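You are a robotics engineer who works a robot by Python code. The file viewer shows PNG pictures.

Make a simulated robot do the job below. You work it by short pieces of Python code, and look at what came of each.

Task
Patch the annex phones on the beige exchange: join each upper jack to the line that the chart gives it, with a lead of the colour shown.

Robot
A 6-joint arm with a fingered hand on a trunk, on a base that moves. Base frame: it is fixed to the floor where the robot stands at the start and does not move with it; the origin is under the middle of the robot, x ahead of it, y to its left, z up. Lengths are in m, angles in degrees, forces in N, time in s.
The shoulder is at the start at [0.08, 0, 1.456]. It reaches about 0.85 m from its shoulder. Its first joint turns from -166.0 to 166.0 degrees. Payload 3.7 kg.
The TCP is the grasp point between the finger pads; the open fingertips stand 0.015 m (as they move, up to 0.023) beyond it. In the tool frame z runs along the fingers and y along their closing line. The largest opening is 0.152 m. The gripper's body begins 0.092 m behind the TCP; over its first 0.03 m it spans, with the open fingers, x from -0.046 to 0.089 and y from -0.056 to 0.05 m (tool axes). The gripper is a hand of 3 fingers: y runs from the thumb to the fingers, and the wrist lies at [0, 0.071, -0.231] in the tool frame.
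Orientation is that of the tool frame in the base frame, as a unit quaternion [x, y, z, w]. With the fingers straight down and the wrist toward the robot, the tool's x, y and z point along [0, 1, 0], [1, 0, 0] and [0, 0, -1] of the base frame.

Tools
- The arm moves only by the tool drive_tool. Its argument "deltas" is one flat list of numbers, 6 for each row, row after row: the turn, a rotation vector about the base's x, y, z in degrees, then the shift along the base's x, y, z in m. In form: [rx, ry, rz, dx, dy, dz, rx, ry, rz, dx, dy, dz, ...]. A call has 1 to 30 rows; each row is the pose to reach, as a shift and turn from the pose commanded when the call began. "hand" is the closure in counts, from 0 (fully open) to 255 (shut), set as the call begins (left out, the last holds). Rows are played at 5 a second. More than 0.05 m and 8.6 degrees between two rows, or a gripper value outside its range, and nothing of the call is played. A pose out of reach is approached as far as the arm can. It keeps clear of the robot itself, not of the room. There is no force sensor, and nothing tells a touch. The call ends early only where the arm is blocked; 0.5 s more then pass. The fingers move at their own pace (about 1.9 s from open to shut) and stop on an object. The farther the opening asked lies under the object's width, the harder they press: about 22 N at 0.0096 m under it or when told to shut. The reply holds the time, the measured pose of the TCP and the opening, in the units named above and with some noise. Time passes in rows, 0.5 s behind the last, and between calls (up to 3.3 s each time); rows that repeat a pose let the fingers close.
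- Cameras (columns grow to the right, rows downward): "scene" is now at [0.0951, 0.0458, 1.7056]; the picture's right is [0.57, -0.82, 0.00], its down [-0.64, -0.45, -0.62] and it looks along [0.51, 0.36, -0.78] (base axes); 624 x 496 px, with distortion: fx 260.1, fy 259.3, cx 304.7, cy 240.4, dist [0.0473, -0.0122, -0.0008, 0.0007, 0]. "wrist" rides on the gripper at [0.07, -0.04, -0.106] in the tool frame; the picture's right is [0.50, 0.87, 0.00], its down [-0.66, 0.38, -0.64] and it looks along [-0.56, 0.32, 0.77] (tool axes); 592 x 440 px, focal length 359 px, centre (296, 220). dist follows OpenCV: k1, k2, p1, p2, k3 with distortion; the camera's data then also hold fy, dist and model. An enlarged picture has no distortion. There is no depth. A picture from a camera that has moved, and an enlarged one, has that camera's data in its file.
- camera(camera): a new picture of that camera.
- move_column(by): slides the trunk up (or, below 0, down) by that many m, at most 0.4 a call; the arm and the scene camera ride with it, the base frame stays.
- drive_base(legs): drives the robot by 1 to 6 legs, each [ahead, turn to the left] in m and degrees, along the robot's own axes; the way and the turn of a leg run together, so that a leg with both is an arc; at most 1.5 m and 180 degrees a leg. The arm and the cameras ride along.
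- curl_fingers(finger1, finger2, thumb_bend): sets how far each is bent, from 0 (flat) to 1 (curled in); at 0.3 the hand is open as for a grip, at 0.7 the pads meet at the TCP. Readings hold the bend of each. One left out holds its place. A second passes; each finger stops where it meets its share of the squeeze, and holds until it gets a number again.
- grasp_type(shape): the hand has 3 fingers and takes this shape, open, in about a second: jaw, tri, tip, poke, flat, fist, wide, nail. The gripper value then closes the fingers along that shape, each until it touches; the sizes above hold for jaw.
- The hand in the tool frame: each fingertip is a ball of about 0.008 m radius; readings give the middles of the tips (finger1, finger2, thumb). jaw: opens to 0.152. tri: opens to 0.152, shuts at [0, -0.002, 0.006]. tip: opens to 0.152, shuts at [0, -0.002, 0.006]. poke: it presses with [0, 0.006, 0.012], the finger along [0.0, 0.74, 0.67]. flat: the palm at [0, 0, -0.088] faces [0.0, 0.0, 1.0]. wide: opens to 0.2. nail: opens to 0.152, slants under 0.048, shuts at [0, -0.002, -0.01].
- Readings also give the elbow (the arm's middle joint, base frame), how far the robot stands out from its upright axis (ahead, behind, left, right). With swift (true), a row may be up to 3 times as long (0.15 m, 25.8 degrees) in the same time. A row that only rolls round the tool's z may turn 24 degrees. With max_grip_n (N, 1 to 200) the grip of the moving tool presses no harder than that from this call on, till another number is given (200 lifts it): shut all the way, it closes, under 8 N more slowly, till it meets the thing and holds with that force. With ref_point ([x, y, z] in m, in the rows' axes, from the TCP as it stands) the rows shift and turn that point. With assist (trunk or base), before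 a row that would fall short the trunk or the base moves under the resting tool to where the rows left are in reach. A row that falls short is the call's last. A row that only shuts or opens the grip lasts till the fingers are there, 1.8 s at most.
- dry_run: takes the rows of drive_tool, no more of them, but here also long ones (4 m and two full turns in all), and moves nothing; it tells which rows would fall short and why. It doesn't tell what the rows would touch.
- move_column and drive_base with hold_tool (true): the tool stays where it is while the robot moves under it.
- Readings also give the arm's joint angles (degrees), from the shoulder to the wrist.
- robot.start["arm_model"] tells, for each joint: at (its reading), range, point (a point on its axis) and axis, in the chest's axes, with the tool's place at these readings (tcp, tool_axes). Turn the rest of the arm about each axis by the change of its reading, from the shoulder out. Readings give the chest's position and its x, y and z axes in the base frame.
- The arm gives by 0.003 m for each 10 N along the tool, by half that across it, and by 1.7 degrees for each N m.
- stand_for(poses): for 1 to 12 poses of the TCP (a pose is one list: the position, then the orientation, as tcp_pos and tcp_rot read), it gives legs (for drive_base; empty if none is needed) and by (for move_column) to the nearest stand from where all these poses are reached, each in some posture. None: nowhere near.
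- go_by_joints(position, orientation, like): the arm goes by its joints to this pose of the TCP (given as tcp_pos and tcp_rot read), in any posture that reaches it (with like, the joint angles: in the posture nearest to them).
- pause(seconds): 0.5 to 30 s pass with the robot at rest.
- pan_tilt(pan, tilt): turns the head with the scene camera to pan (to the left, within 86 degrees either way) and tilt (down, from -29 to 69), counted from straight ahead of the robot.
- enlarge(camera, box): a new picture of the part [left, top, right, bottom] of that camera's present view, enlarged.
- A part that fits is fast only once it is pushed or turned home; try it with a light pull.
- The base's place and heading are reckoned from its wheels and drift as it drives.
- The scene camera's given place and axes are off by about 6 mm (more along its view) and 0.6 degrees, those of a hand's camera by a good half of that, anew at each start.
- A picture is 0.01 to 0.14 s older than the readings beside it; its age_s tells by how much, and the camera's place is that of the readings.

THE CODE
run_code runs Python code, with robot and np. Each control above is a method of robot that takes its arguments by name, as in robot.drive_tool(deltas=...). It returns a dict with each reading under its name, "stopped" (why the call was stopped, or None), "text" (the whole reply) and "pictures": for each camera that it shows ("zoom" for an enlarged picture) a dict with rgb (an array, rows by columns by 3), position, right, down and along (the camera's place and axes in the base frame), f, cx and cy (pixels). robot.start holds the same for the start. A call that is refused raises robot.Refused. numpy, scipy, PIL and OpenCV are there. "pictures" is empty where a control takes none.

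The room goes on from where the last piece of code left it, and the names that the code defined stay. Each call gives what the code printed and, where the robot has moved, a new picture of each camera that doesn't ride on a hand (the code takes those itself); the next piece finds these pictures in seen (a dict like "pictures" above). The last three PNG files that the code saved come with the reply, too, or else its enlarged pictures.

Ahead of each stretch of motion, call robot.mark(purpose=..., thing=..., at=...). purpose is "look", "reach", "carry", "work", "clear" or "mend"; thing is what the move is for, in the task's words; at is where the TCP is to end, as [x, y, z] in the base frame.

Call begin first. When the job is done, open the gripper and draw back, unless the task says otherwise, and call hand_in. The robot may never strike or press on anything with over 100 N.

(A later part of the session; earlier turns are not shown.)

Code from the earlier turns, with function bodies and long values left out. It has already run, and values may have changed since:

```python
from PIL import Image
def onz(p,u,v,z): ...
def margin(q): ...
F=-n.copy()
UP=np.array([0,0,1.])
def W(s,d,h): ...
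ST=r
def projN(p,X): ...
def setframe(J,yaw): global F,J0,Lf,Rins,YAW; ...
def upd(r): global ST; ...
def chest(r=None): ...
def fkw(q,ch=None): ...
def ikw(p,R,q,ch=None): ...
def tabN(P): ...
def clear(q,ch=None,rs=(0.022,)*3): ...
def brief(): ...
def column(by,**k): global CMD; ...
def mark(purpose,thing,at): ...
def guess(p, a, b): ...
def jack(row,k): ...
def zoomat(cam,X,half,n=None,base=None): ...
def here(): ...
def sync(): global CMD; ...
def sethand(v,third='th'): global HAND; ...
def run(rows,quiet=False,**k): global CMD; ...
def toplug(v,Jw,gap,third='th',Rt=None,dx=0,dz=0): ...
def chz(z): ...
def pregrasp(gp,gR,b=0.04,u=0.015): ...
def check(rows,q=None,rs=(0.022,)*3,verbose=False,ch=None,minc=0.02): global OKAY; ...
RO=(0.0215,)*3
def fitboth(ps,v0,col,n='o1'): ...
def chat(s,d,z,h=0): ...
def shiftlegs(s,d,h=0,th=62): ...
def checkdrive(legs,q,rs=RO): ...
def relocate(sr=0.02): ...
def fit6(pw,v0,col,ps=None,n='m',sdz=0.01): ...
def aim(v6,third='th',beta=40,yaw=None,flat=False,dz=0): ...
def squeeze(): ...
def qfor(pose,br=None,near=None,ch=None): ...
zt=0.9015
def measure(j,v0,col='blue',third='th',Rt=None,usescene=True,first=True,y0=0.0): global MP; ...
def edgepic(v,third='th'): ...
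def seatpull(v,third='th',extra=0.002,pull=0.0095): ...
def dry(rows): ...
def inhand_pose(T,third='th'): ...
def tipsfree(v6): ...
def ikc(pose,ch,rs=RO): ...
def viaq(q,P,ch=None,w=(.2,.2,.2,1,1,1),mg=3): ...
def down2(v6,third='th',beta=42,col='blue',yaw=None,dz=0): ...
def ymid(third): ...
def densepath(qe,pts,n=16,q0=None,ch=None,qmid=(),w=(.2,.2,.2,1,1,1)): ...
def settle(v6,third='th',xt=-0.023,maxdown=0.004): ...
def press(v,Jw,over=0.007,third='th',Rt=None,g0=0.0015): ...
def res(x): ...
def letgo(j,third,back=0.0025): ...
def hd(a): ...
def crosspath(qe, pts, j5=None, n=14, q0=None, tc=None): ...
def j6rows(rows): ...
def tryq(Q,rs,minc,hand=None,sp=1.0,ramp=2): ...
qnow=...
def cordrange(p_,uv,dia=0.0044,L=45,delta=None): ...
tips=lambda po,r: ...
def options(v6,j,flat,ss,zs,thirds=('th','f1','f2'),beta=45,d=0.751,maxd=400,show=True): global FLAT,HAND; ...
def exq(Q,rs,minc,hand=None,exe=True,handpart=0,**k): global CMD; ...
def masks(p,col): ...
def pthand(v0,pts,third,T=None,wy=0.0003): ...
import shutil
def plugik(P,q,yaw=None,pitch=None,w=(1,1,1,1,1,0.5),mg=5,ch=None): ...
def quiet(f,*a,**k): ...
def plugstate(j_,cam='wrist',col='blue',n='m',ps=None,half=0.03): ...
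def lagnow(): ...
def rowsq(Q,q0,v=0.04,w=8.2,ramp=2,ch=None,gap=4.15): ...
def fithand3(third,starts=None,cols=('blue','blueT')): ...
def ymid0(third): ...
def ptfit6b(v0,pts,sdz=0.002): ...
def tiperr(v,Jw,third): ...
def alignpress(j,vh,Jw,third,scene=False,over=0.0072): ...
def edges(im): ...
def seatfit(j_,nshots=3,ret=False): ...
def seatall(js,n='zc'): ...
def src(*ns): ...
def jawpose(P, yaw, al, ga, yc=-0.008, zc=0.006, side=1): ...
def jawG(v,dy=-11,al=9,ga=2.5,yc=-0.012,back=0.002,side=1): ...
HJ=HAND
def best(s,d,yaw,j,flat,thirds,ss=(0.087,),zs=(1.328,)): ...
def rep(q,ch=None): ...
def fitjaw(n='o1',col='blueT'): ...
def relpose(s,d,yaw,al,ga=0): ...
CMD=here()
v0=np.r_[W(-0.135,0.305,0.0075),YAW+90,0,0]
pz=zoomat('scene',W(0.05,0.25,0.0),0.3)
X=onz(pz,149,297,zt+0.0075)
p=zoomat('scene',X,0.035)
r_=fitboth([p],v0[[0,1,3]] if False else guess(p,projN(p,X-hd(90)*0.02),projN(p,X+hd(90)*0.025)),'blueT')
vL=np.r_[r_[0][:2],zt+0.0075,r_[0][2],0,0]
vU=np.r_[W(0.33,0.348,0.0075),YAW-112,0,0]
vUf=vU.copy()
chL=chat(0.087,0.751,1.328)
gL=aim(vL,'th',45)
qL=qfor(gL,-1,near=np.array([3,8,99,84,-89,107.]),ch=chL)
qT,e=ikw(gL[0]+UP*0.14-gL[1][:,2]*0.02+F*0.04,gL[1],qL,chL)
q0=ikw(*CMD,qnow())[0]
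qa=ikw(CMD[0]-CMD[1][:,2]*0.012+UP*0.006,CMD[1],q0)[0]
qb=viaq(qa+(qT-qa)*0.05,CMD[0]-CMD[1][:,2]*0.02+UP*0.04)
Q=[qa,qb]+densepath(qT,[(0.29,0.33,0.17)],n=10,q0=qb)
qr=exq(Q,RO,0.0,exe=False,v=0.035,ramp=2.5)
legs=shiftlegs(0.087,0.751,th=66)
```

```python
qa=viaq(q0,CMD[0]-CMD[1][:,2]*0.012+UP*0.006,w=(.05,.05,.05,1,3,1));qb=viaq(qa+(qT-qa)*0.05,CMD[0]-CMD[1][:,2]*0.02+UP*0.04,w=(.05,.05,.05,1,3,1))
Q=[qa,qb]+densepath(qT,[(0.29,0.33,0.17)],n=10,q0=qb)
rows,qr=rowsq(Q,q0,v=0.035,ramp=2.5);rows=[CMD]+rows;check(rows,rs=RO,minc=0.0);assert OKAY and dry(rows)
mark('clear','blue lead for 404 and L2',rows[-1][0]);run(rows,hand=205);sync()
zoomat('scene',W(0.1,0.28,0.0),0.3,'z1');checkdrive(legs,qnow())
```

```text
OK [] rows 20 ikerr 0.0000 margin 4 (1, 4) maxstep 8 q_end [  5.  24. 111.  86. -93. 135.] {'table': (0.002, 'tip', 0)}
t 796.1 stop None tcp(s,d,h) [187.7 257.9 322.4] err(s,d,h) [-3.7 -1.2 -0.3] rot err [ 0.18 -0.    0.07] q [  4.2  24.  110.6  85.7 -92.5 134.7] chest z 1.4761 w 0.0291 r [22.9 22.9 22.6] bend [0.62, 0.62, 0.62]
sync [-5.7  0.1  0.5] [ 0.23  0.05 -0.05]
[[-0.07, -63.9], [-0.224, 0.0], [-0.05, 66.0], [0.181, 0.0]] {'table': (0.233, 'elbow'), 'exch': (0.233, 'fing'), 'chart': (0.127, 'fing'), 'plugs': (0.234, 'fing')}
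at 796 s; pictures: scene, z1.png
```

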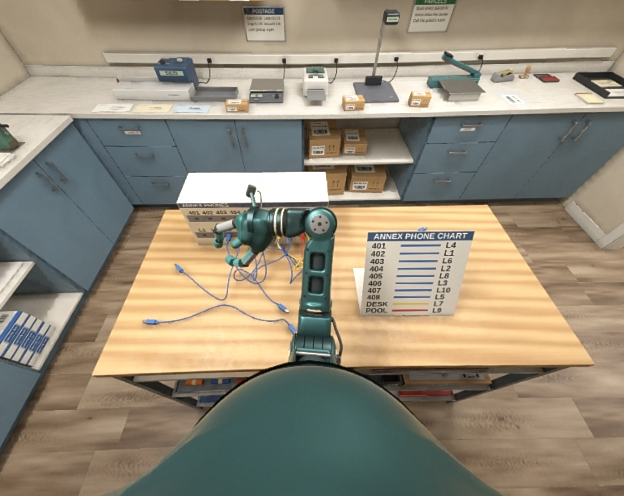

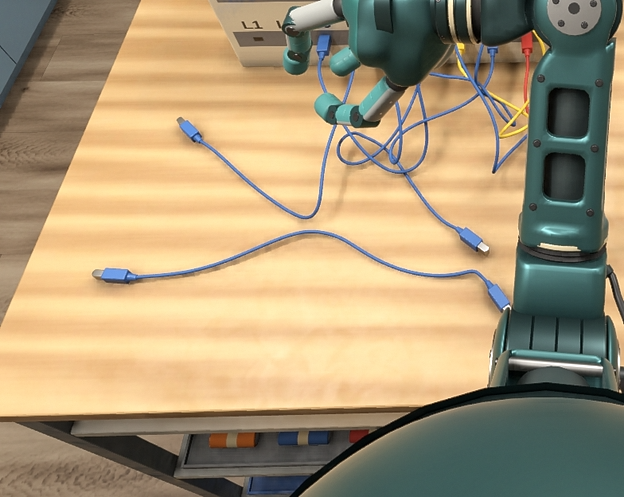

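```python
pH=zoomat('scene',W(0.8,-0.03,0.0),0.14,'z0');pHs=pH
mark('reach','plug for L2',W(-0.08,0.26,0.175))
upd(robot.drive_base(legs=legs));CMD=here();brief()
print(clear(qnow(),chz(1.328),RO));assert min(v[0] for v in clear(qnow(),chz(1.328),RO).values())>0.04
column(1.328-chest()[0][2]);CMD=here();old=relocate()
zoomat('scene',W(0.08,0.2,0.0),0.3,'z1');
```

```text
t 805.0 stop None tcp(s,d,h) [-80.4 263.6 321.4] err(s,d,h) [ 0.1 -1.7  1.4] rot err [ 0.05 -0.22 -0.03] q [  4.3  23.9 110.7  85.7 -92.5 134.6] chest z 1.4761 w 0.0291 r [22.9 22.9 22.6] bend [0.62, 0.62, 0.62]
{'table': (0.09, 'elbow'), 'exch': (0.189, 'cam'), 'chart': (0.398, 'wrist'), 'plugs': (0.233, 'fing')}
t 807.4 stop None tcp(s,d,h) [-79.4 266.9 174.8] err(s,d,h) [1.1 1.6 1.8] rot err [ 0.16 -0.22 -0.03] q [  4.3  23.8 110.7  85.7 -92.5 134.4] chest z 1.3291 w 0.0291 r [22.9 22.9 22.6] bend [0.62, 0.62, 0.62]
8 shift [1.8 1.8] yaw -0.12 rms mm 0.02
stand [0.092  0.7551 0.4276] -1.6893370135880366
at 807 s; pictures: scene, z0.png, z1.png
```

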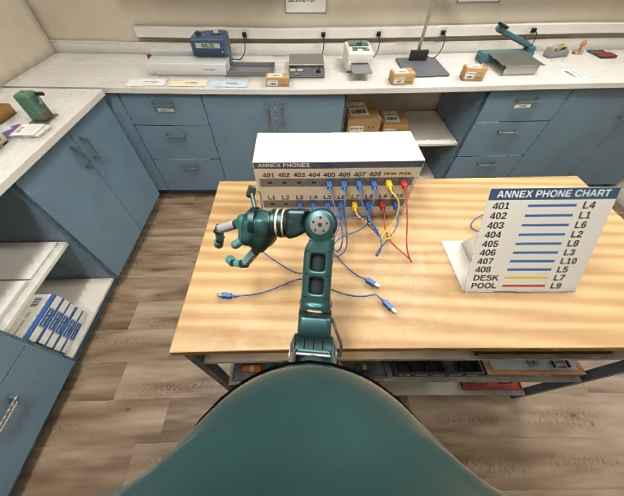

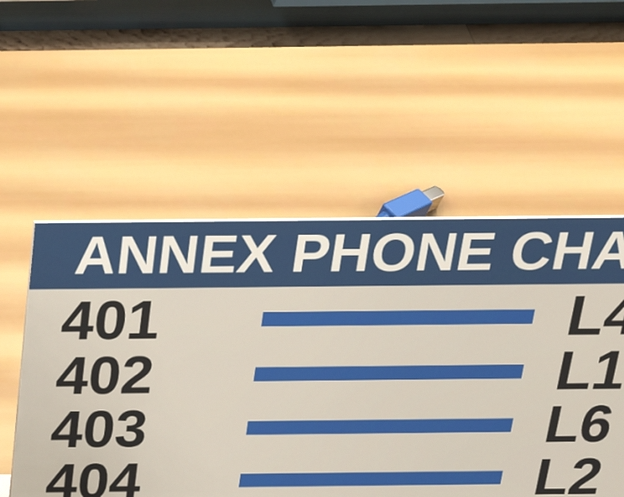

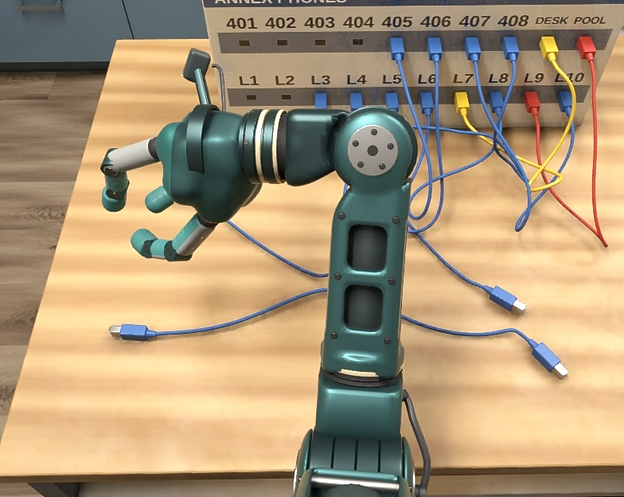

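```python
FLAT=False;USEEXC=False;TH='th'
pz=zoomat('scene',W(0.08,0.2,0.0),0.3);X=onz(pz,135,331,zt+0.0075);p=zoomat('scene',X,0.035)
r_=fitboth([p],guess(p,projN(p,X-hd(88)*0.02),projN(p,X+hd(88)*0.025)),'blueT');v6=np.r_[r_[0][:2],zt+0.0075,r_[0][2],0,0]
g=aim(v6,'th',45.5);pre=pregrasp(*g);print(ikc(g,chest()),ikc(pre,chest()),tabN(pre[0]))
vv=np.array([0,ymid('th'),0.001,-1,0,0]);print(ikc(toplug(vv,jack(0,2),0.012,'th'),chest()),ikc(toplug(vv,jack(0,2),-0.021,'th'),chest()))
qp=qfor(pre,-1);Q=densepath(qp,[],n=8);qr=exq(Q,RO,0.02,exe=False,v=0.03)
```

```text
edge [-114.   309.1] yaw 84.8 rms 0.253
flat [-115.   308.6] yaw 85.3 rms 0.496
[[0, 9, 98, 84, -88, 107]] [[4, 10, 105, 85, -93, 115]] [-0.0801  0.3122  0.0641]
[[-23, 27, 54, -112, -24, -157], [-23, 27, 54, 69, 24, 23]] [[-21, 36, 37, -128, -27, -139], [-21, 36, 37, 52, 27, 41]]
OK [] rows 6 ikerr 0.0000 margin 22 (5, 4) maxstep 5 q_end [  4.  10. 105.  85. -93. 115.] {'table': (0.043, 'tip', 5)}
parts [6]
at 807 s; pictures: o1.png
```

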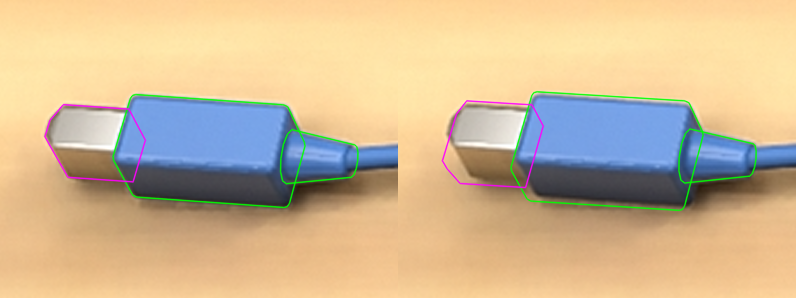

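```python
mark('reach','plug for L2',g[0]);exq(Q,RO,0.02,hand=211,v=0.03)
pw=zoomat('wrist',v6[:3],0.035);v=fit6(pw,v6,'blueT',n='o1',sdz=0.0005);print(tabN(v[:3])-tabN(v6[:3]))
assert np.linalg.norm(v[:2]-v6[:2])<0.006 and abs(v[3]-v6[3])<5
v6=np.r_[v[:2],zt+0.0075,v[3],0,0];v=down2(v6,'th',45.5,'blueT');print(lagnow())
```

```text
OK [] rows 6 ikerr 0.0000 margin 22 (5, 4) maxstep 5 q_end [  4.  10. 105.  85. -93. 115.] {'table': (0.043, 'tip', 5)}
parts [6]
t 809.0 stop None tcp(s,d,h) [-77.8 313.   64. ] err(s,d,h) [ 2.3  0.8 -0.1] rot err [-0.19 -0.1  -0.07] q [  4.7  10.1 105.6  85.5 -93.5 115.4] chest z 1.3291 w 0.0258 r [20.6 21.3 22. ] bend [0.63, 0.63, 0.63]
sync [ 1.8 -0.4 -0.4] [-0.05 -0.05 -0.03]
centre [-119.   306.7    4.3] yaw 86.8 pitch 5.1 roll -3.0 rms 0.313
lowest body, nose mm -4.6 -3.9
[-0.0051 -0.0024 -0.0032]
OK [] rows 7 ikerr 0.0000 margin 22 (0, 4) maxstep 2 q_end [ -1.  10.  96.  84. -89. 106.] {'table': (-0.0, 'tip', 6)}
t 810.6 stop None tcp(s,d,h) [-112.2  305.2   20.9] err(s,d,h) [ 0.8 -1.8  0.4] rot err [-0.15 -0.03  0.18] q [ -1.   10.7  95.1  83.9 -89.2 105.9] chest z 1.3291 w 0.0258 r [20.6 21.3 22. ] bend [0.63, 0.63, 0.63]
centre [-117.   306.7    6.9] yaw 84.8 pitch 0.9 roll -0.1 rms 0.190
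lowest body, nose mm -0.8 0.8
tips [[-19.6, -19.8, 1.8], [-21.2, 16.5, 0.7], [2.8, -0.6, 23.9]] h [np.float64(8.8), np.float64(7.7), np.float64(30.5)]
[-0.5 -1.7 -0.9]
at 811 s; pictures: scene, o1.png, m.png
```

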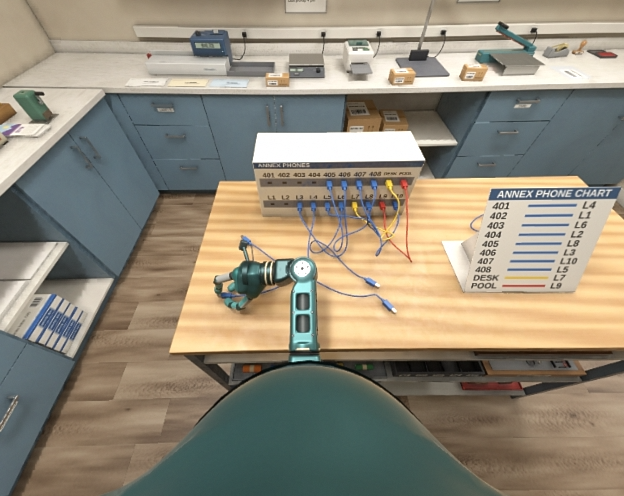

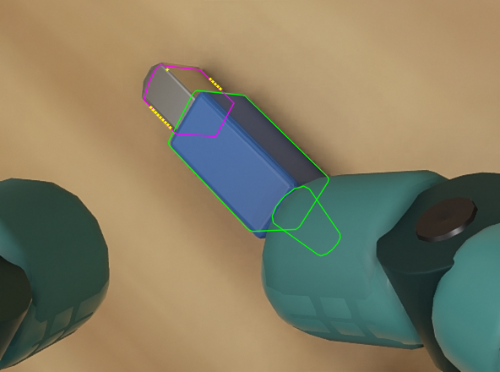

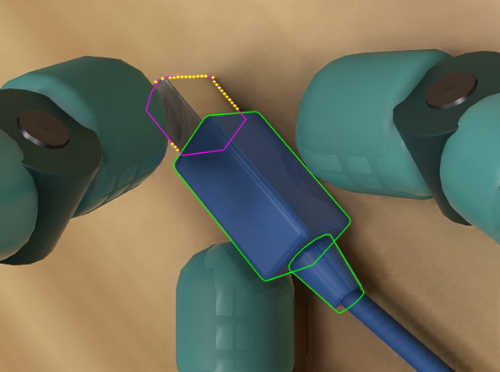

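```python
vv=np.array([0,ymid('th'),0.001,-1,0,0]);pre=toplug(vv,jack(0,2),0.01,'th');qe=qfor(pre,1);print(qe.round(0),tabN(pre[0]))
RS=(0.0155,0.0155,0.012)
def carryL(qe,pts,lift=0.035,**k):
    q0=ikw(*CMD,qnow())[0];qa=ikw(CMD[0]+UP*0.012,CMD[1],q0)[0];qb=ikw(CMD[0]+UP*lift,CMD[1],qa)[0]
    pe,Re,_=fkw(qe);qn=ikw(pe-F*0.02+UP*0.004,Re,qe)[0]
    return [qa,qb]+crosspath(qn,pts,q0=qb,**k)+[qe]
Q=carryL(qe,[(-0.08,0.24,0.11),(-0.025,0.14,0.11)]);qr=exq(Q,RS,0.004,exe=False,v=0.035)
for q in qr[::2]: rep(q)
```

```text
[-23.  27.  53.  68.  24.  24.] [0.0337 0.0438 0.0623]
OK [] rows 22 ikerr 0.0000 margin 25 (1, 4) maxstep 9 q_end [-23.  27.  53.  68.  24.  24.] {'table': (0.008, 'fing', 21), 'exch': (0.022, 'fing', 21), 'plugs': (0.033, 'tip', 21)}
parts [22]
[ -1  10  97  84 -89 108] tcp [-0.113  0.307  0.029] hang [-0.05  0.31 -0.44] tilt 44 yaw 87 pitch 5 elb [0.1  0.58 0.1 ] wr [0.1  0.32 0.14] {'table': 0.01}
[ -1   9 107  83 -86 110] tcp [-0.111  0.301  0.068] hang [-0.05  0.31 -0.4 ] tilt 46 yaw 83 pitch 3 elb [0.1  0.59 0.1 ] wr [0.1  0.34 0.18] {'table': 0.048}
[ -1   2 115  82 -75 101] tcp [-0.103  0.285  0.086] hang [-0.05  0.3  -0.39] tilt 52 yaw 72 pitch -1 elb [0.1  0.63 0.09] wr [0.1  0.38 0.18] {}
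[ -3  -3 119  81 -62  90] tcp [-0.09   0.26   0.104] hang [-0.04  0.28 -0.37] tilt 60 yaw 62 pitch -6 elb [0.09 0.66 0.09] wr [0.09 0.41 0.17] {}
[ -7  -5 118  80 -46  77] tcp [-0.073  0.226  0.111] hang [-0.03  0.25 -0.37] tilt 67 yaw 52 pitch -9 elb [0.09 0.67 0.08] wr [0.07 0.41 0.15] {}
[-12  -3 111  79 -31  63] tcp [-0.05   0.184  0.11 ] hang [-0.01  0.22 -0.37] tilt 72 yaw 41 pitch -11 elb [0.09 0.66 0.08] wr [0.05 0.4  0.13] {}
[-16   1 103  79 -17  48] tcp [-0.027  0.144  0.109] hang [ 0.01  0.19 -0.37] tilt 78 yaw 32 pitch -11 elb [0.08 0.63 0.09] wr [0.02 0.38 0.12] {}
[-19   6  94  79  -4  35] tcp [-0.006  0.113  0.103] hang [ 0.03  0.16 -0.37] tilt 83 yaw 22 pitch -10 elb [0.07 0.61 0.09] wr [-0.01  0.35  0.1 ] {'table': 0.048}
[-22  12  84  79   9  29] tcp [0.008 0.094 0.092] hang [ 0.03  0.15 -0.38] tilt 84 yaw 12 pitch -8 elb [0.06 0.58 0.1 ] wr [-0.03  0.33  0.09] {'table': 0.037}
[-24  18  72  78  19  19] tcp [0.025 0.077 0.078] hang [ 0.04  0.13 -0.39] tilt 88 yaw 5 pitch -4 elb [0.04 0.55 0.11] wr [-0.05  0.3   0.08] {'table': 0.022}
[-23  26  56  72  24  20] tcp [0.034 0.052 0.063] hang [ 0.05  0.11 -0.4 ] tilt 90 yaw -0 pitch 0 elb [0.03 0.51 0.14] wr [-0.06  0.27  0.06] {'table': 0.009, 'exch': 0.03, 'plugs': 0.034}
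at 811 s; pictures: none, as the robot has not moved
```

```python
v[4]=0;v[2]-=0.0005;settle(v,'th',xt=-0.023,maxdown=0.002);vh=fithand3('th');shutil.copy('o1.png','o2.png')
def tipz(vh,third):
    R_,t_=inhand_pose((np.zeros(3),np.eye(3)),third)(vh);return np.array([R_.T@(np.array(x)-t_) for x in ST['fingertips']])*1000
print(tipz(vh,'th').round(1))
tz=tipz(vh,'th')[:2]
if tz[:,2].max()<3.6 and tz[:,0].max()<-16 and tz[:,0].min()>-26:
    sethand(vh,'th');RS=tuple(np.hypot(*x[:2]) for x in ST['fingertips']);pre=toplug(vh,jack(0,2),0.01,'th');qe=qfor(pre,1);print(qe.round(0))
    Q=carryL(qe,[(-0.08,0.24,0.11),(-0.025,0.14,0.11)]);mark('carry','plug to jack L2',pre[0]);exq(Q,RS,0.004,v=0.035)
    USEEXC=True;v1=fithand3('th',[vh,vh+np.array([0,0,0.001,2,0,0])],('blue',));shutil.copy('o1.png','o3.png');vh,Jw,T=measure((0,2),v1,'blue','th',usescene=True,first=False)
```

```text
settle [-2.6  1.7 -2. ]
tips [[-20.8, -13.2, 2.2], [-22.8, 14.2, 3.1], [-3.9, 1.5, 20.4]] h [np.float64(8.6), np.float64(9.5), np.float64(26.8)]
t 813.4 stop None tcp(s,d,h) [-110.9  306.7   19.5] err(s,d,h) [-0.3 -2.2  1. ] rot err [-0.26  0.01  0.07] q [ -0.7  10.2  95.5  84.  -89.5 105.8] chest z 1.3291 w 0.019 r [12.4 14.   2.6] bend [0.69, 0.68, 0.68]
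[[0.0107, 0.0062, 0.0044], [-0.0122, 0.0068, 0.0047], [-0.0001, -0.0026, -0.0018]]
in hand [0.8 1.2 0.8] [-4.2 -1.4  3. ] rms 0.21
tips in plug frame [[-21.6, -11.7, 5.3], [-22.4, 11.1, 3.5], [-20.2, -0.3, 15.4]]
[[-21.6 -11.7   5.3]
 [-22.4  11.1   3.5]
 [-20.2  -0.3  15.4]]
at 813 s; pictures: scene, o1.png, o2.png
```

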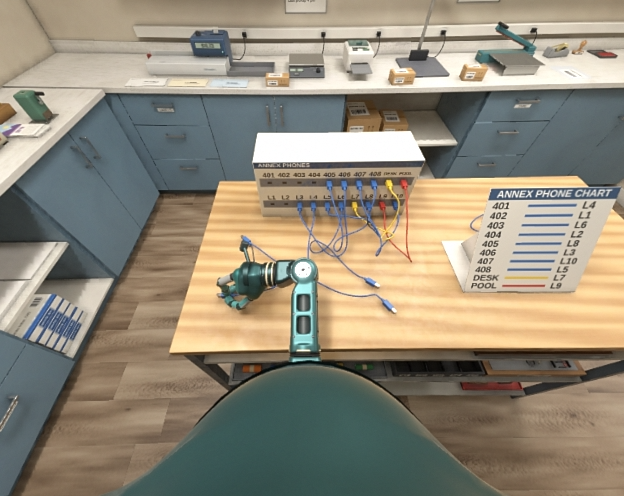

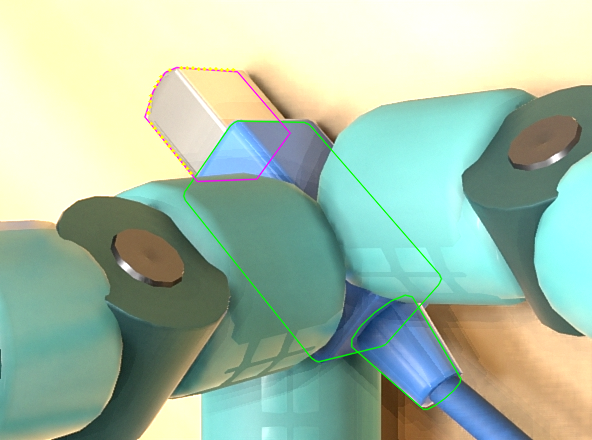

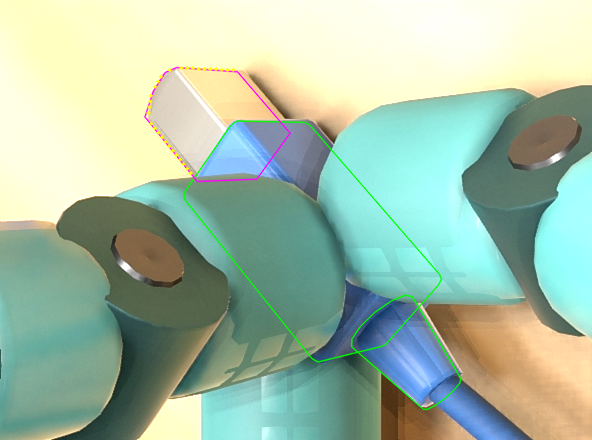

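```python
mark('mend','plug for L2',CMD[0]-UP*0.003)
run([CMD,CMD],hand=222,quiet=True);run([(CMD[0]-UP*0.003-hd(85)*0.0005,CMD[1])],quiet=True);print(lagnow(),ST['fingertips'])
T=here();R_,t_=inhand_pose(T,'th')(vh);v=fit6(zoomat('wrist',v[:3],0.032),v,'blueT',sdz=0.002);tipsfree(v)
squeeze();vh=fithand3('th');shutil.copy('o1.png','o2.png');tz=tipz(vh,'th')[:2]
if tz[:,2].max()<3.9 and tz[:,0].max()<-16 and tz[:,0].min()>-26:
    sethand(vh,'th');RS=tuple(np.hypot(*x[:2]) for x in ST['fingertips']);pre=toplug(vh,jack(0,2),0.01,'th');qe=qfor(pre,1);print(qe.round(0))
    Q=carryL(qe,[(-0.08,0.24,0.11),(-0.025,0.14,0.11)]);mark('carry','plug to jack L2',pre[0]);exq(Q,RS,0.004,v=0.035)
    USEEXC=True;v1=fithand3('th',[vh,vh+np.array([0,0,0.001,2,0,0])],('blue',));shutil.copy('o1.png','o3.png');vh,Jw,T=measure((0,2),v1,'blue','th',usescene=True,first=False)
```

```text
[-1.  -0.2  1. ] [[0.0131, 0.0072, 0.0038], [-0.0136, 0.0084, 0.0039], [-0.0001, -0.0026, -0.0018]]
centre [-114.1  304.1   13.9] yaw 94.3 pitch 9.7 roll -10.3 rms 0.294
lowest body, nose mm 3.6 3.5
tips [[-19.5, -6.5, -7.5], [-16.8, 19.7, -3.2], [-16.7, 3.9, 6.1]] h [np.float64(8.8), np.float64(7.9), np.float64(19.6)]
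t 817.1 stop None tcp(s,d,h) [-110.3  308.    17.4] err(s,d,h) [-0.2 -0.9  1.9] rot err [ 0.11 -0.04 -0.08] q [ -0.6   9.9  95.3  84.1 -89.5 105.4] chest z 1.3291 w 0.0159 r [13.9 14.3  2.3] bend [0.68, 0.68, 0.68]
[[0.012, 0.007, 0.0042], [-0.0123, 0.0072, 0.0047], [0.0007, -0.0022, 0.0003]]
in hand [0.5 0.2 1.7] [-3.2 -0.1 -1.8] rms 0.18
tips in plug frame [[-22.3, -12.2, 3.0], [-22.1, 12.1, 3.3], [-18.9, -1.2, 12.8]]
[-24.  29.  51.  70.  27.  24.]
OK [] rows 22 ikerr 0.0000 margin 25 (1, 4) maxstep 10 q_end [-24.  29.  51.  70.  27.  24.] {'table': (0.005, 'tip', 0), 'exch': (0.027, 'fing', 21), 'plugs': (0.032, 'tip', 21)}
parts [22]
DRY would fall short: row 16, 17, 18, 19, 20, 21, 22 (row 16: the arm can't take that pose from this posture; short by 0.006 m and 4.0 degrees; another posture of the arm reaches the last pose; with assist the robot looks for a place from which the rows are in reach)
fingertips at the last pose, as now bent (base frame): [[0.861, 0.618, 0.976], [0.861, 0.619, 0.952], [0.863, 0.629, 0.964]]
Traceback (most recent call last):
  File "code448", line 7, in <module>
    Q=carryL(qe,[(-0.08,0.24,0.11),(-0.025,0.14,0.11)]);mark('carry','plug to jack L2',pre[0]);exq(Q,RS,0.004,v=0.035)
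                                                                                               ~~~^^^^^^^^^^^^^^^^^^^^
  File "code318", line 37, in exq
    assert dry(r_);run(r_,quiet=i<len(parts)-1,**({} if hand is None or i!=min(handpart,len(parts)-1) else {'hand':hand}))
           ~~~^^^^
AssertionError
at 817 s; pictures: scene, m.png, o1.png, o2.png
```

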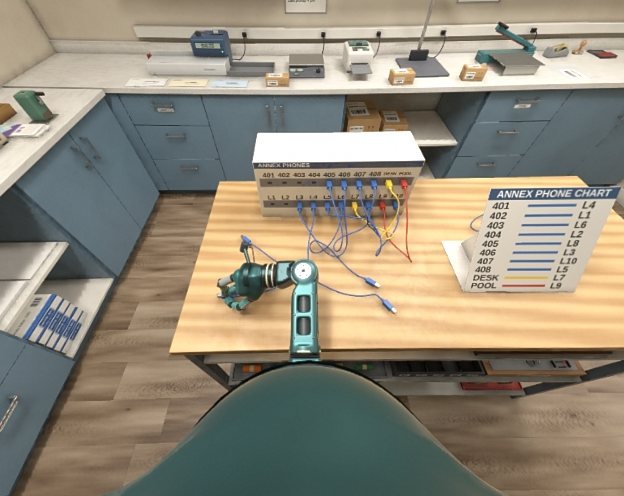

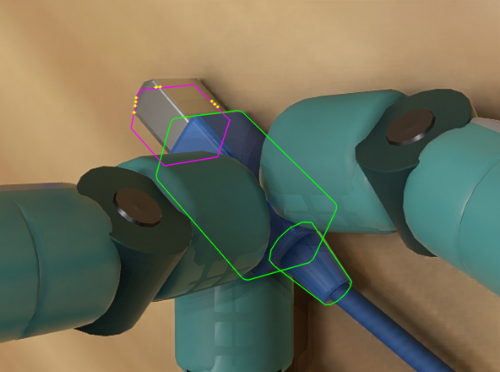

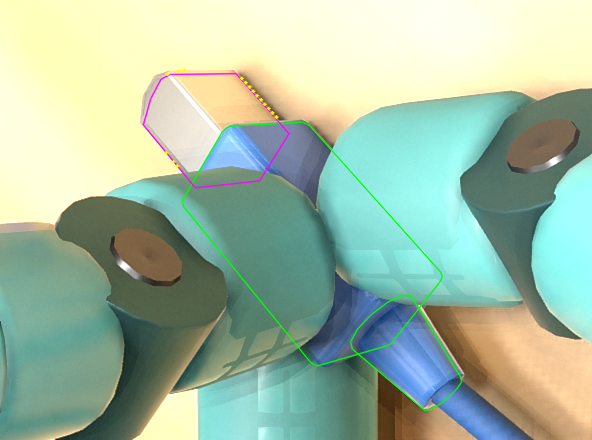

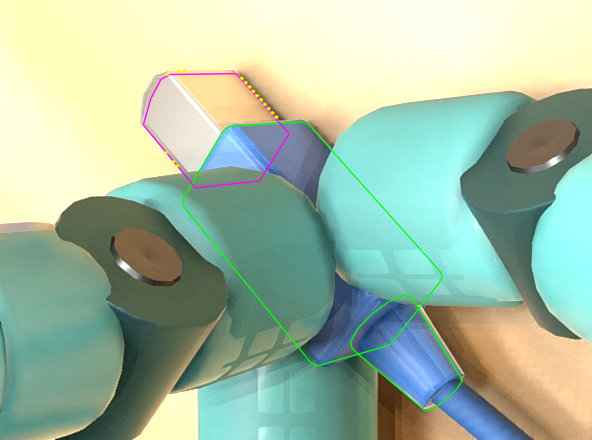

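```python
import io,contextlib
def findcross(mk,variants,**k):
    q0=ikw(*CMD,qnow())[0];good=[]
    for var in variants:
        for gap in (4.15,3.9):
            try:
                Q=mk(**var);rows,qr=rowsq(Q,q0,gap=gap,**k)
            except Exception as ex: continue
            if len(rows)>30: continue
            with contextlib.redirect_stdout(io.StringIO()): check(rows,rs=RS,minc=0.004);ok=OKAY and dry(rows)
            print(var,gap,len(rows),ok)
            if ok: good.append((var,gap,rows,qr))
        if len(good)>=3: break
    return good
mk=lambda **k:carryL(qe,[(-0.08,0.24,0.11),(-0.025,0.14,0.11)],**k)
good=findcross(mk,[dict(j5=j,tc=t) for t in (None,0.7,0.6) for j in (None,70,85,60,95)],v=0.035)
if good:
    for q in good[0][3][12:20]: print(q.round(1))
```

```text
{'j5': None, 'tc': None} 4.15 22 False
{'j5': None, 'tc': None} 3.9 22 False
{'j5': 70, 'tc': None} 4.15 21 False
{'j5': 70, 'tc': None} 3.9 21 False
{'j5': 85, 'tc': None} 4.15 22 False
{'j5': 85, 'tc': None} 3.9 22 False
{'j5': 60, 'tc': None} 4.15 22 False
{'j5': 60, 'tc': None} 3.9 22 False
{'j5': 95, 'tc': None} 4.15 22 True
{'j5': 95, 'tc': None} 3.9 22 True
{'j5': None, 'tc': 0.7} 4.15 22 False
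{'j5': None, 'tc': 0.7} 3.9 22 False
{'j5': 70, 'tc': 0.7} 4.15 22 False
{'j5': 70, 'tc': 0.7} 3.9 22 False
{'j5': 85, 'tc': 0.7} 4.15 22 False
{'j5': 85, 'tc': 0.7} 3.9 22 False
{'j5': 60, 'tc': 0.7} 4.15 22 False
{'j5': 60, 'tc': 0.7} 3.9 22 False
{'j5': 95, 'tc': 0.7} 4.15 22 True
{'j5': 95, 'tc': 0.7} 3.9 22 True
[-15.4   0.3 102.4  94.9 -17.3  34.9]
[-17.4   2.9  98.8  95.  -10.6  28. ]
[-19.1   5.7  94.6  95.   -4.1  21.4]
[-21.6   8.   92.2  95.    4.1  21.4]
[-22.7  11.3  86.7  95.    9.9  15.7]
[-23.6  14.7  80.6  93.1  15.1  12.1]
[-24.2  18.3  73.4  89.3  20.4  10.9]
[-24.5  22.   64.9  82.8  25.5  12.5]
at 817 s; pictures: scene
```

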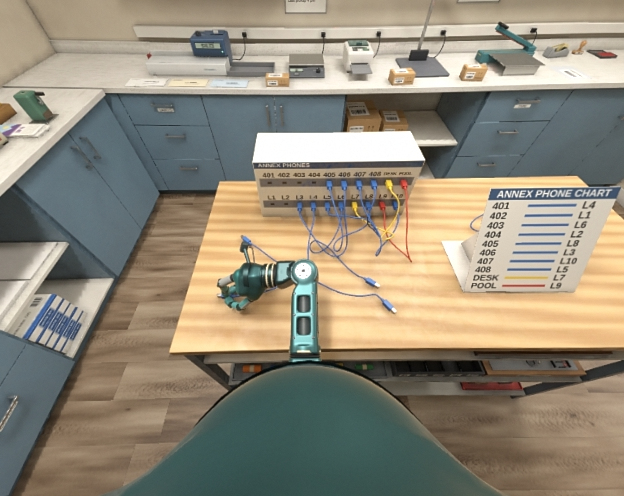

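```python
G_=[]
for j in (90,95,100,105,110):
    g_=findcross(mk,[dict(j5=j)],v=0.035)
    if len(g_)==2: G_.append(g_[0])
rows=G_[len(G_)//2][2];print([g[0] for g in G_])
mark('carry','plug to jack L2',pre[0]);run(rows);sync()
USEEXC=True;v1=fithand3('th',[vh,vh+np.array([0,0,0.001,2,0,0])],('blue',));shutil.copy('o1.png','o3.png');vh,Jw,T=measure((0,2),v1,'blue','th',usescene=True,first=False)
```

```text
{'j5': 90} 4.15 22 True
{'j5': 90} 3.9 22 True
{'j5': 95} 4.15 22 True
{'j5': 95} 3.9 22 True
{'j5': 100} 4.15 22 True
{'j5': 100} 3.9 22 True
{'j5': 105} 4.15 22 False
{'j5': 105} 3.9 22 True
{'j5': 110} 4.15 23 False
{'j5': 110} 3.9 23 False
[{'j5': 90}, {'j5': 95}, {'j5': 100}]
t 822.2 stop None tcp(s,d,h) [35.4 43.4 63.9] err(s,d,h) [ 0.9 -0.4  1.2] rot err [-0.02 -0.11 -0.21] q [-23.5  29.   51.1  70.2  26.9  23.8] chest z 1.3291 w 0.0162 r [12.7 13.1  4.2] bend [0.69, 0.69, 0.68]
sync [ 0.6 -0.9  0.6] [ 0.05 -0.05 -0.19]
in hand [0.7 0.2 0.9] [-2.3 -0.5 -0.6] rms 0.20
tips in plug frame [[-22.4, -11.0, 4.4], [-22.3, 10.9, 4.0], [-17.8, -0.2, 15.0]]
grid [((0, 1), 0.5, [-1.7, 2.8]), ((0, 2), 0.5, [-1.9, 2.8])] offset(right,nearer,up) [-1.3 -0.5  2.4]
inhand [-0.  -0.5  2.1] [-1.9 -0.4 -0.6] rms 0.25 nE [36, 28]
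tip-jack (right,gap,up) [ 2.3 10.3 -1. ] rot(F,up,left) [ 1.2 -1.4 -0.4]
at 822 s; pictures: scene, o1.png, o3.png, m.png
```

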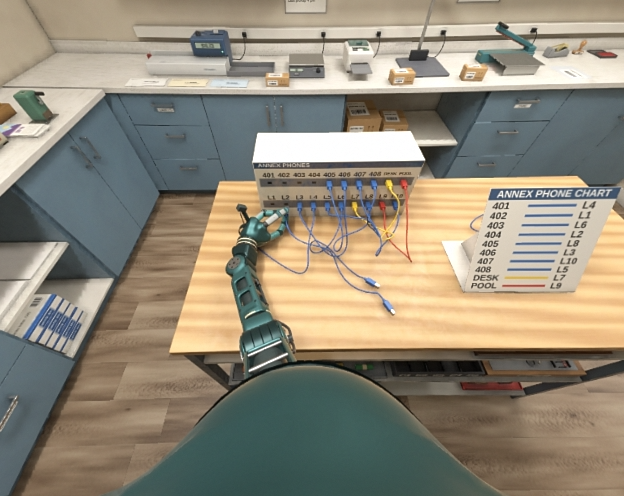

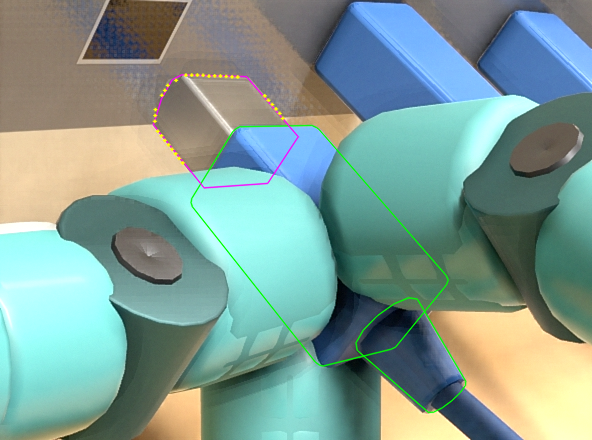

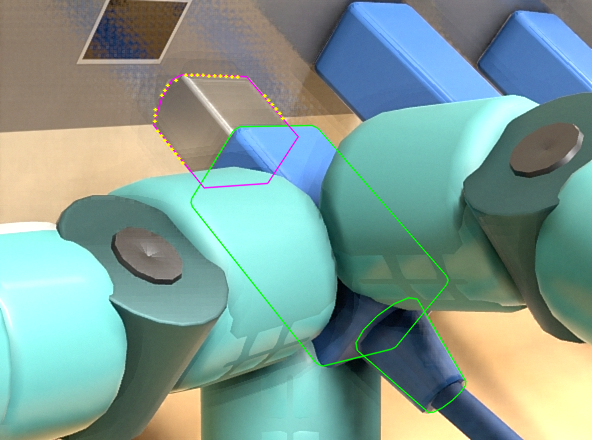

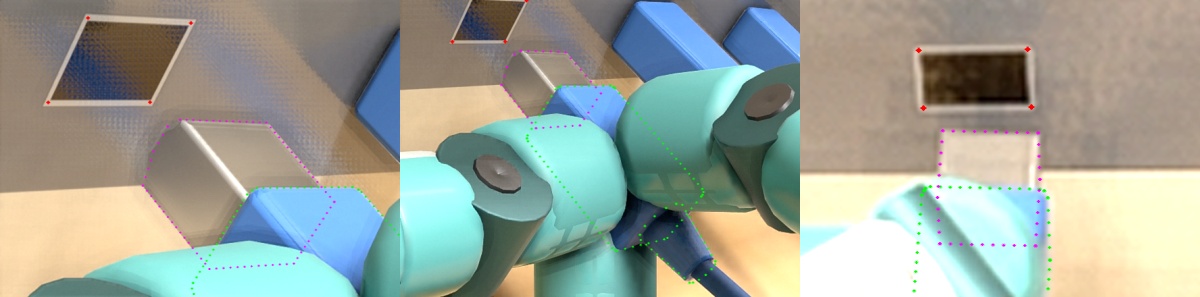

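```python
vh,Jw=alignpress((0,2),vh,Jw,'th',True);print(lagnow())
```

```text
OK [] rows 3 ikerr 0.0000 margin 29 (0, 4) maxstep 1 q_end [-23.  30.  50.  68.  25.  25.] {'table': (0.011, 'fing', 0), 'exch': (0.02, 'fing', 2), 'plugs': (0.032, 'tip', 0)}
sync [-1.2 -0.9 -1.2] [-0.1   0.33  0.41]
grid [((0, 1), 0.5, [-2.7, 1.8]), ((0, 2), 0.32, [-2.9, 2.0])] offset(right,nearer,up) [-2.4 -0.5  1.6]
inhand [0.4 0.2 1.3] [-4.1 -1.6 -1.2] rms 0.23 nE [20, 5]
tip-jack (right,gap,up) [-0.9  2.  -0.4] rot(F,up,left) [-0.6  2.6 -0.9]
tips in plug frame [[-21.8, -11.0, 3.9], [-22.2, 10.9, 3.8], [-16.6, -0.6, 15.3]]
NOT pressed [-0.9225  1.9593 -0.4227] 2.8120111776443073
[0. 0. 0.]
at 823 s; pictures: scene, m.png, o1.png
```

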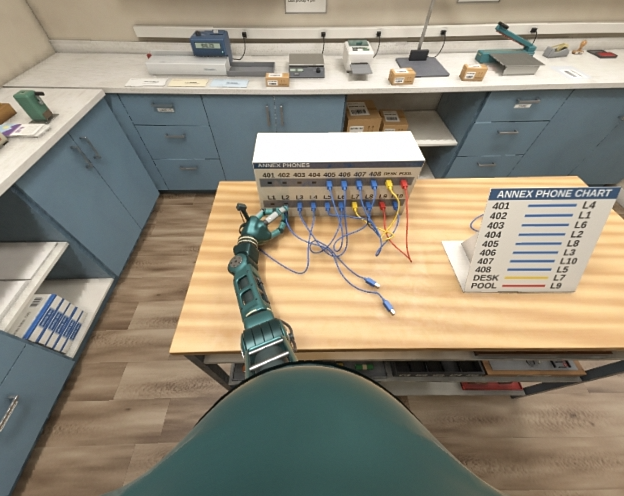

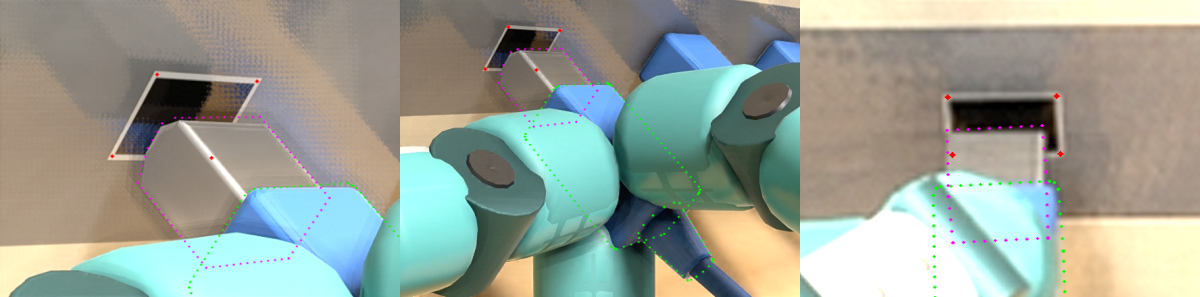

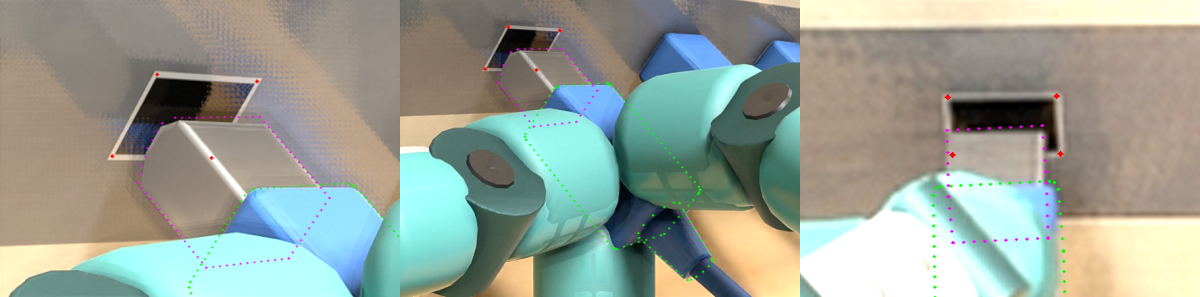

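```python
vh[3:]=[-3.0,-0.9,-0.9];print(tiperr(vh,Jw,'th'));press(vh,Jw,0.0072,'th');print(lagnow())
```

```text
(array([-0.2316,  1.9619, -0.8607]), np.float64(1.5233366850638004))
OK [] rows 8 ikerr 0.0000 margin 27 (7, 4) maxstep 3 q_end [-22.  37.  36.  58.  28.  36.] {'table': (0.012, 'fing', 0), 'exch': (-0.004, 'fing', 7), 'plugs': (0.035, 'tip', 0)}
t 825.4 stop None tcp(s,d,h) [33.3 18.9 62.9] err(s,d,h) [ 1.6  6.1 -1.2] rot err [ 0.02 -0.42 -0.47] q [-22.7  36.8  36.6  59.2  28.8  35.4] chest z 1.3278 w 0.0162 r [13.3 13.6  5.2] bend [0.69, 0.69, 0.68]
body front (if unslipped) depth -2.2 lag [-0.4  5.4 -0.4] tips [[0.0112, 0.0071, 0.0032], [-0.0118, 0.0067, 0.003], [0.0, -0.0052, 0.001]]
[-0.4  5.4 -0.4]
at 825 s; pictures: scene, m.png
```

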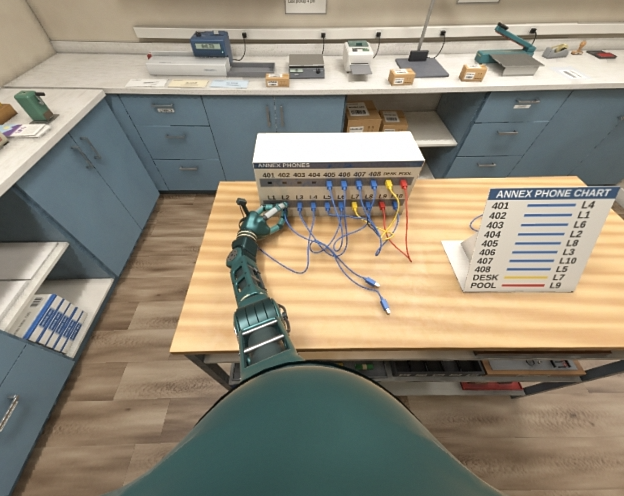

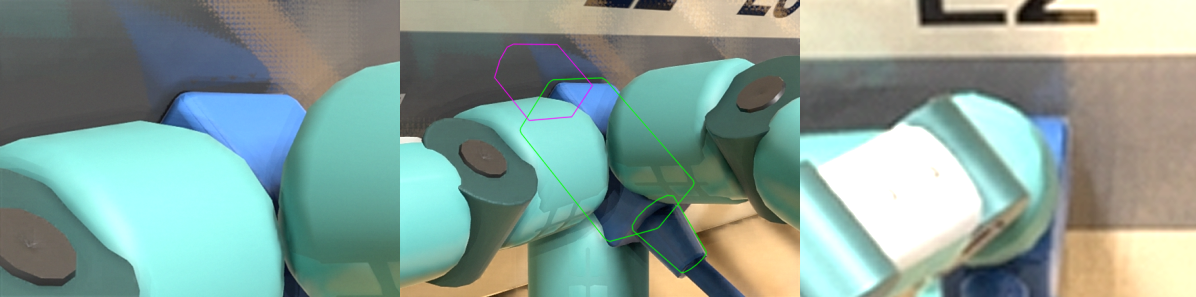

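```python
seatpull(vh,'th',extra=0,pull=0.008);print(lagnow())
```

```text
lags [-0.4  5.4 -0.4] [-0.4  5.4 -0.4] [ 0.1 -0.4  0.4] [[0.0109, 0.0063, 0.0032], [-0.0118, 0.0067, 0.003], [0.0, -0.0052, 0.001]]
[ 0.1 -0.4  0.4]
at 827 s; pictures: scene, m.png
```

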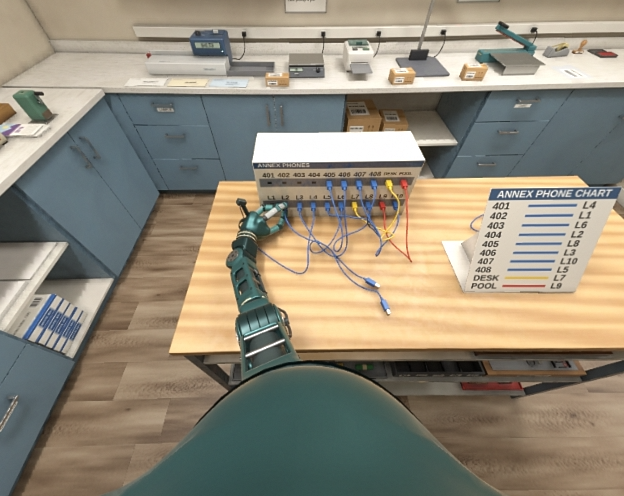

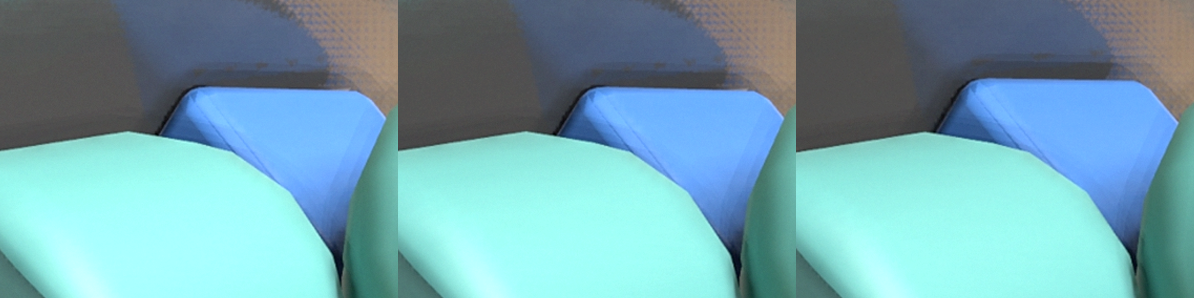

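```python
seatpull(vh,'th',extra=0,pull=0.0022);print(lagnow())
```

```text
lags [ 0.1 -0.4  0.4] [ 0.1 -0.4  0.4] [ 1.7 -3.1  0.5] [[0.0106, 0.0063, 0.0043], [-0.0118, 0.0067, 0.003], [0.0, -0.0052, 0.001]]
[ 1.7 -3.1  0.5]
at 827 s; pictures: scene, m.png
```

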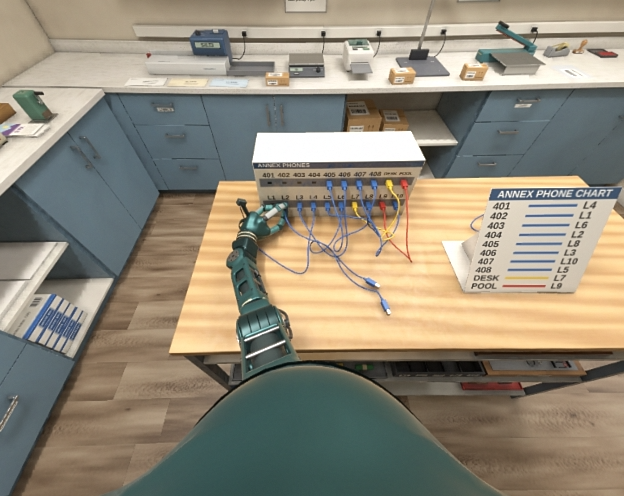

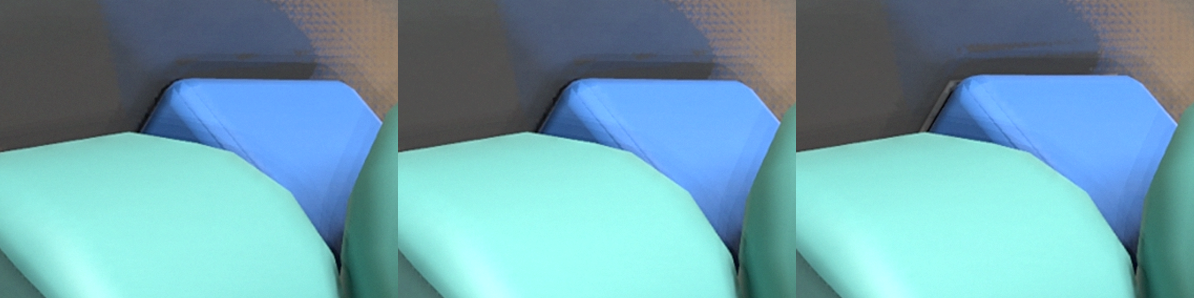

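```python
letgo((0,2),'th',back=0.004);print(lagnow());a,l=edgepic(vh,'th');Image.fromarray(a).save('o2.png')
pz=zoomat('scene',W(0.2,0.24,0.0),0.2,'z1')
```

```text
t 829.4 stop None tcp(s,d,h) [33.3 19.6 63.3] err(s,d,h) [ 1.6  0.6 -0.8] rot err [-0.   -0.24 -0.03] q [-22.8  35.1  40.3  62.1  27.7  32.2] chest z 1.329 w 0.014 r [20.7 21.1 12.8] bend [0.65, 0.64, 0.66]
[ 0.9  1.4 -0. ]
at 829 s; pictures: scene, o2.png, z1.png
```

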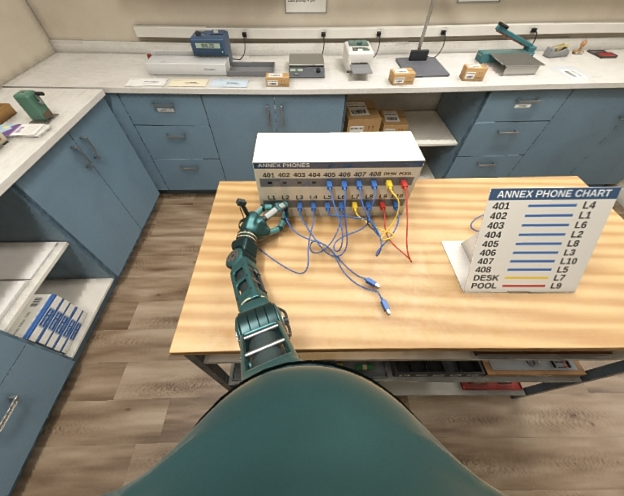

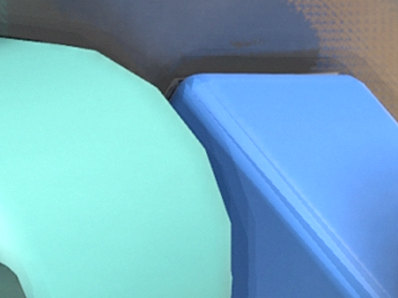

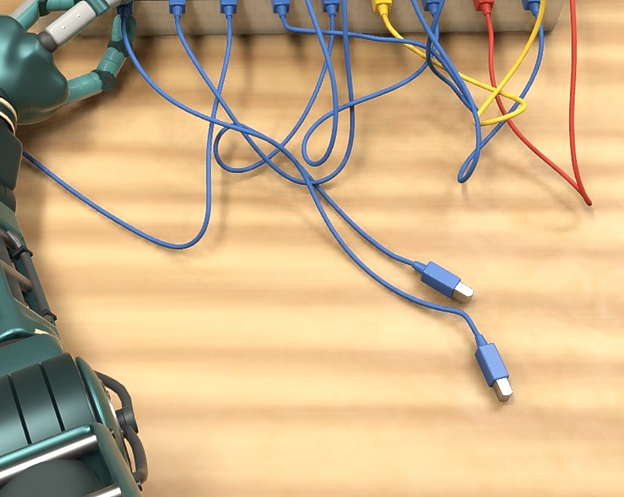

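```python
USEEXC=False
def meas(pz,boot,nose,n='o1'):
    A=onz(pz,*boot,zt+0.0075);B=onz(pz,*nose,zt+0.0075);p=zoomat('scene',(A+B)/2,0.035)
    r=fitboth([p],guess(p,projN(p,A),projN(p,B)),'blueT',n=n);return np.r_[r[0][:2],zt+0.0075,r[0][2],0,0],np.r_[r[1][:2],zt+0.00625,r[1][2],0,-90]
eG,fG=meas(pz,(481,338),(505,397),'o1');eD,fD=meas(pz,(417,265),(470,296),'o2')
for dy in (0,12,24):
    print('dy',dy);v_=eG.copy();v_[3]+=dy;options(v_,(1,4),False,(0.092,),(1.329,1.38,1.43),('th','f1','f2'),beta=43,d=0.755)
```

```text
edge [320.8 344.8] yaw -167.9 rms 0.243
flat [321.2 344.6] yaw -168.4 rms 0.429
edge [295.4 273. ] yaw -128.3 rms 0.238
flat [295.5 272.3] yaw -129.1 rms 0.428
dy 0
f1 0.092 1.38 [  16   34   61  -41  -96 -167] [-16  36  59 -55 -83  42] dsum 195 235
dy 12
dy 24
f1 0.092 1.329 [ 12  24  89 -39 -98 166] [-16  36  69 -54 -89  34] dsum -148 156
at 829 s; pictures: o1.png, o2.png
```

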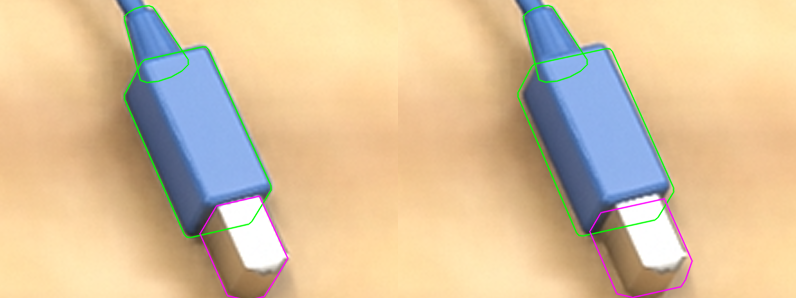

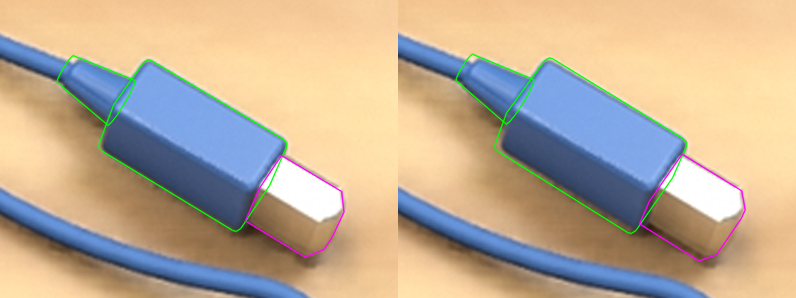

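```python
FLAT=False
for z_ in (1.25,1.29,1.329):
  for be in (40,43,46):
    o=[]
    for dy in (8,12,16,20,24):
        q,e=ikw(*aim(eG,'f1',be,yaw=eG[3]+dy),np.array([12,24,89,-39,-98,166.]),chz(z_));o.append((dy,int(round(q[4])),int(round(q[5]))))
    print(z_,be,o)
```

```text
1.25 40 [(8, -112, 169), (12, -111, 166), (16, -110, 163), (20, -109, 159), (24, -108, 156)]
1.25 43 [(8, -112, 169), (12, -111, 166), (16, -110, 163), (20, -110, 160), (24, -109, 156)]
1.25 46 [(8, -113, 169), (12, -112, 166), (16, -111, 163), (20, -110, 160), (24, -109, 157)]
1.29 40 [(8, -107, 174), (12, -106, 171), (16, -105, 168), (20, -104, 165), (24, -103, 161)]
1.29 43 [(8, -107, 174), (12, -106, 171), (16, -105, 168), (20, -104, 165), (24, -103, 161)]
1.29 46 [(8, -107, 174), (12, -106, 171), (16, -105, 168), (20, -104, 165), (24, -103, 162)]
1.329 40 [(8, -102, 180), (12, -101, 176), (16, -100, 173), (20, -98, 170), (24, -97, 166)]
1.329 43 [(8, -102, 179), (12, -101, 176), (16, -100, 173), (20, -99, 169), (24, -97, 166)]
1.329 46 [(8, -102, 179), (12, -101, 176), (16, -100, 173), (20, -99, 169), (24, -98, 166)]
at 829 s; pictures: none, as the robot has not moved
```

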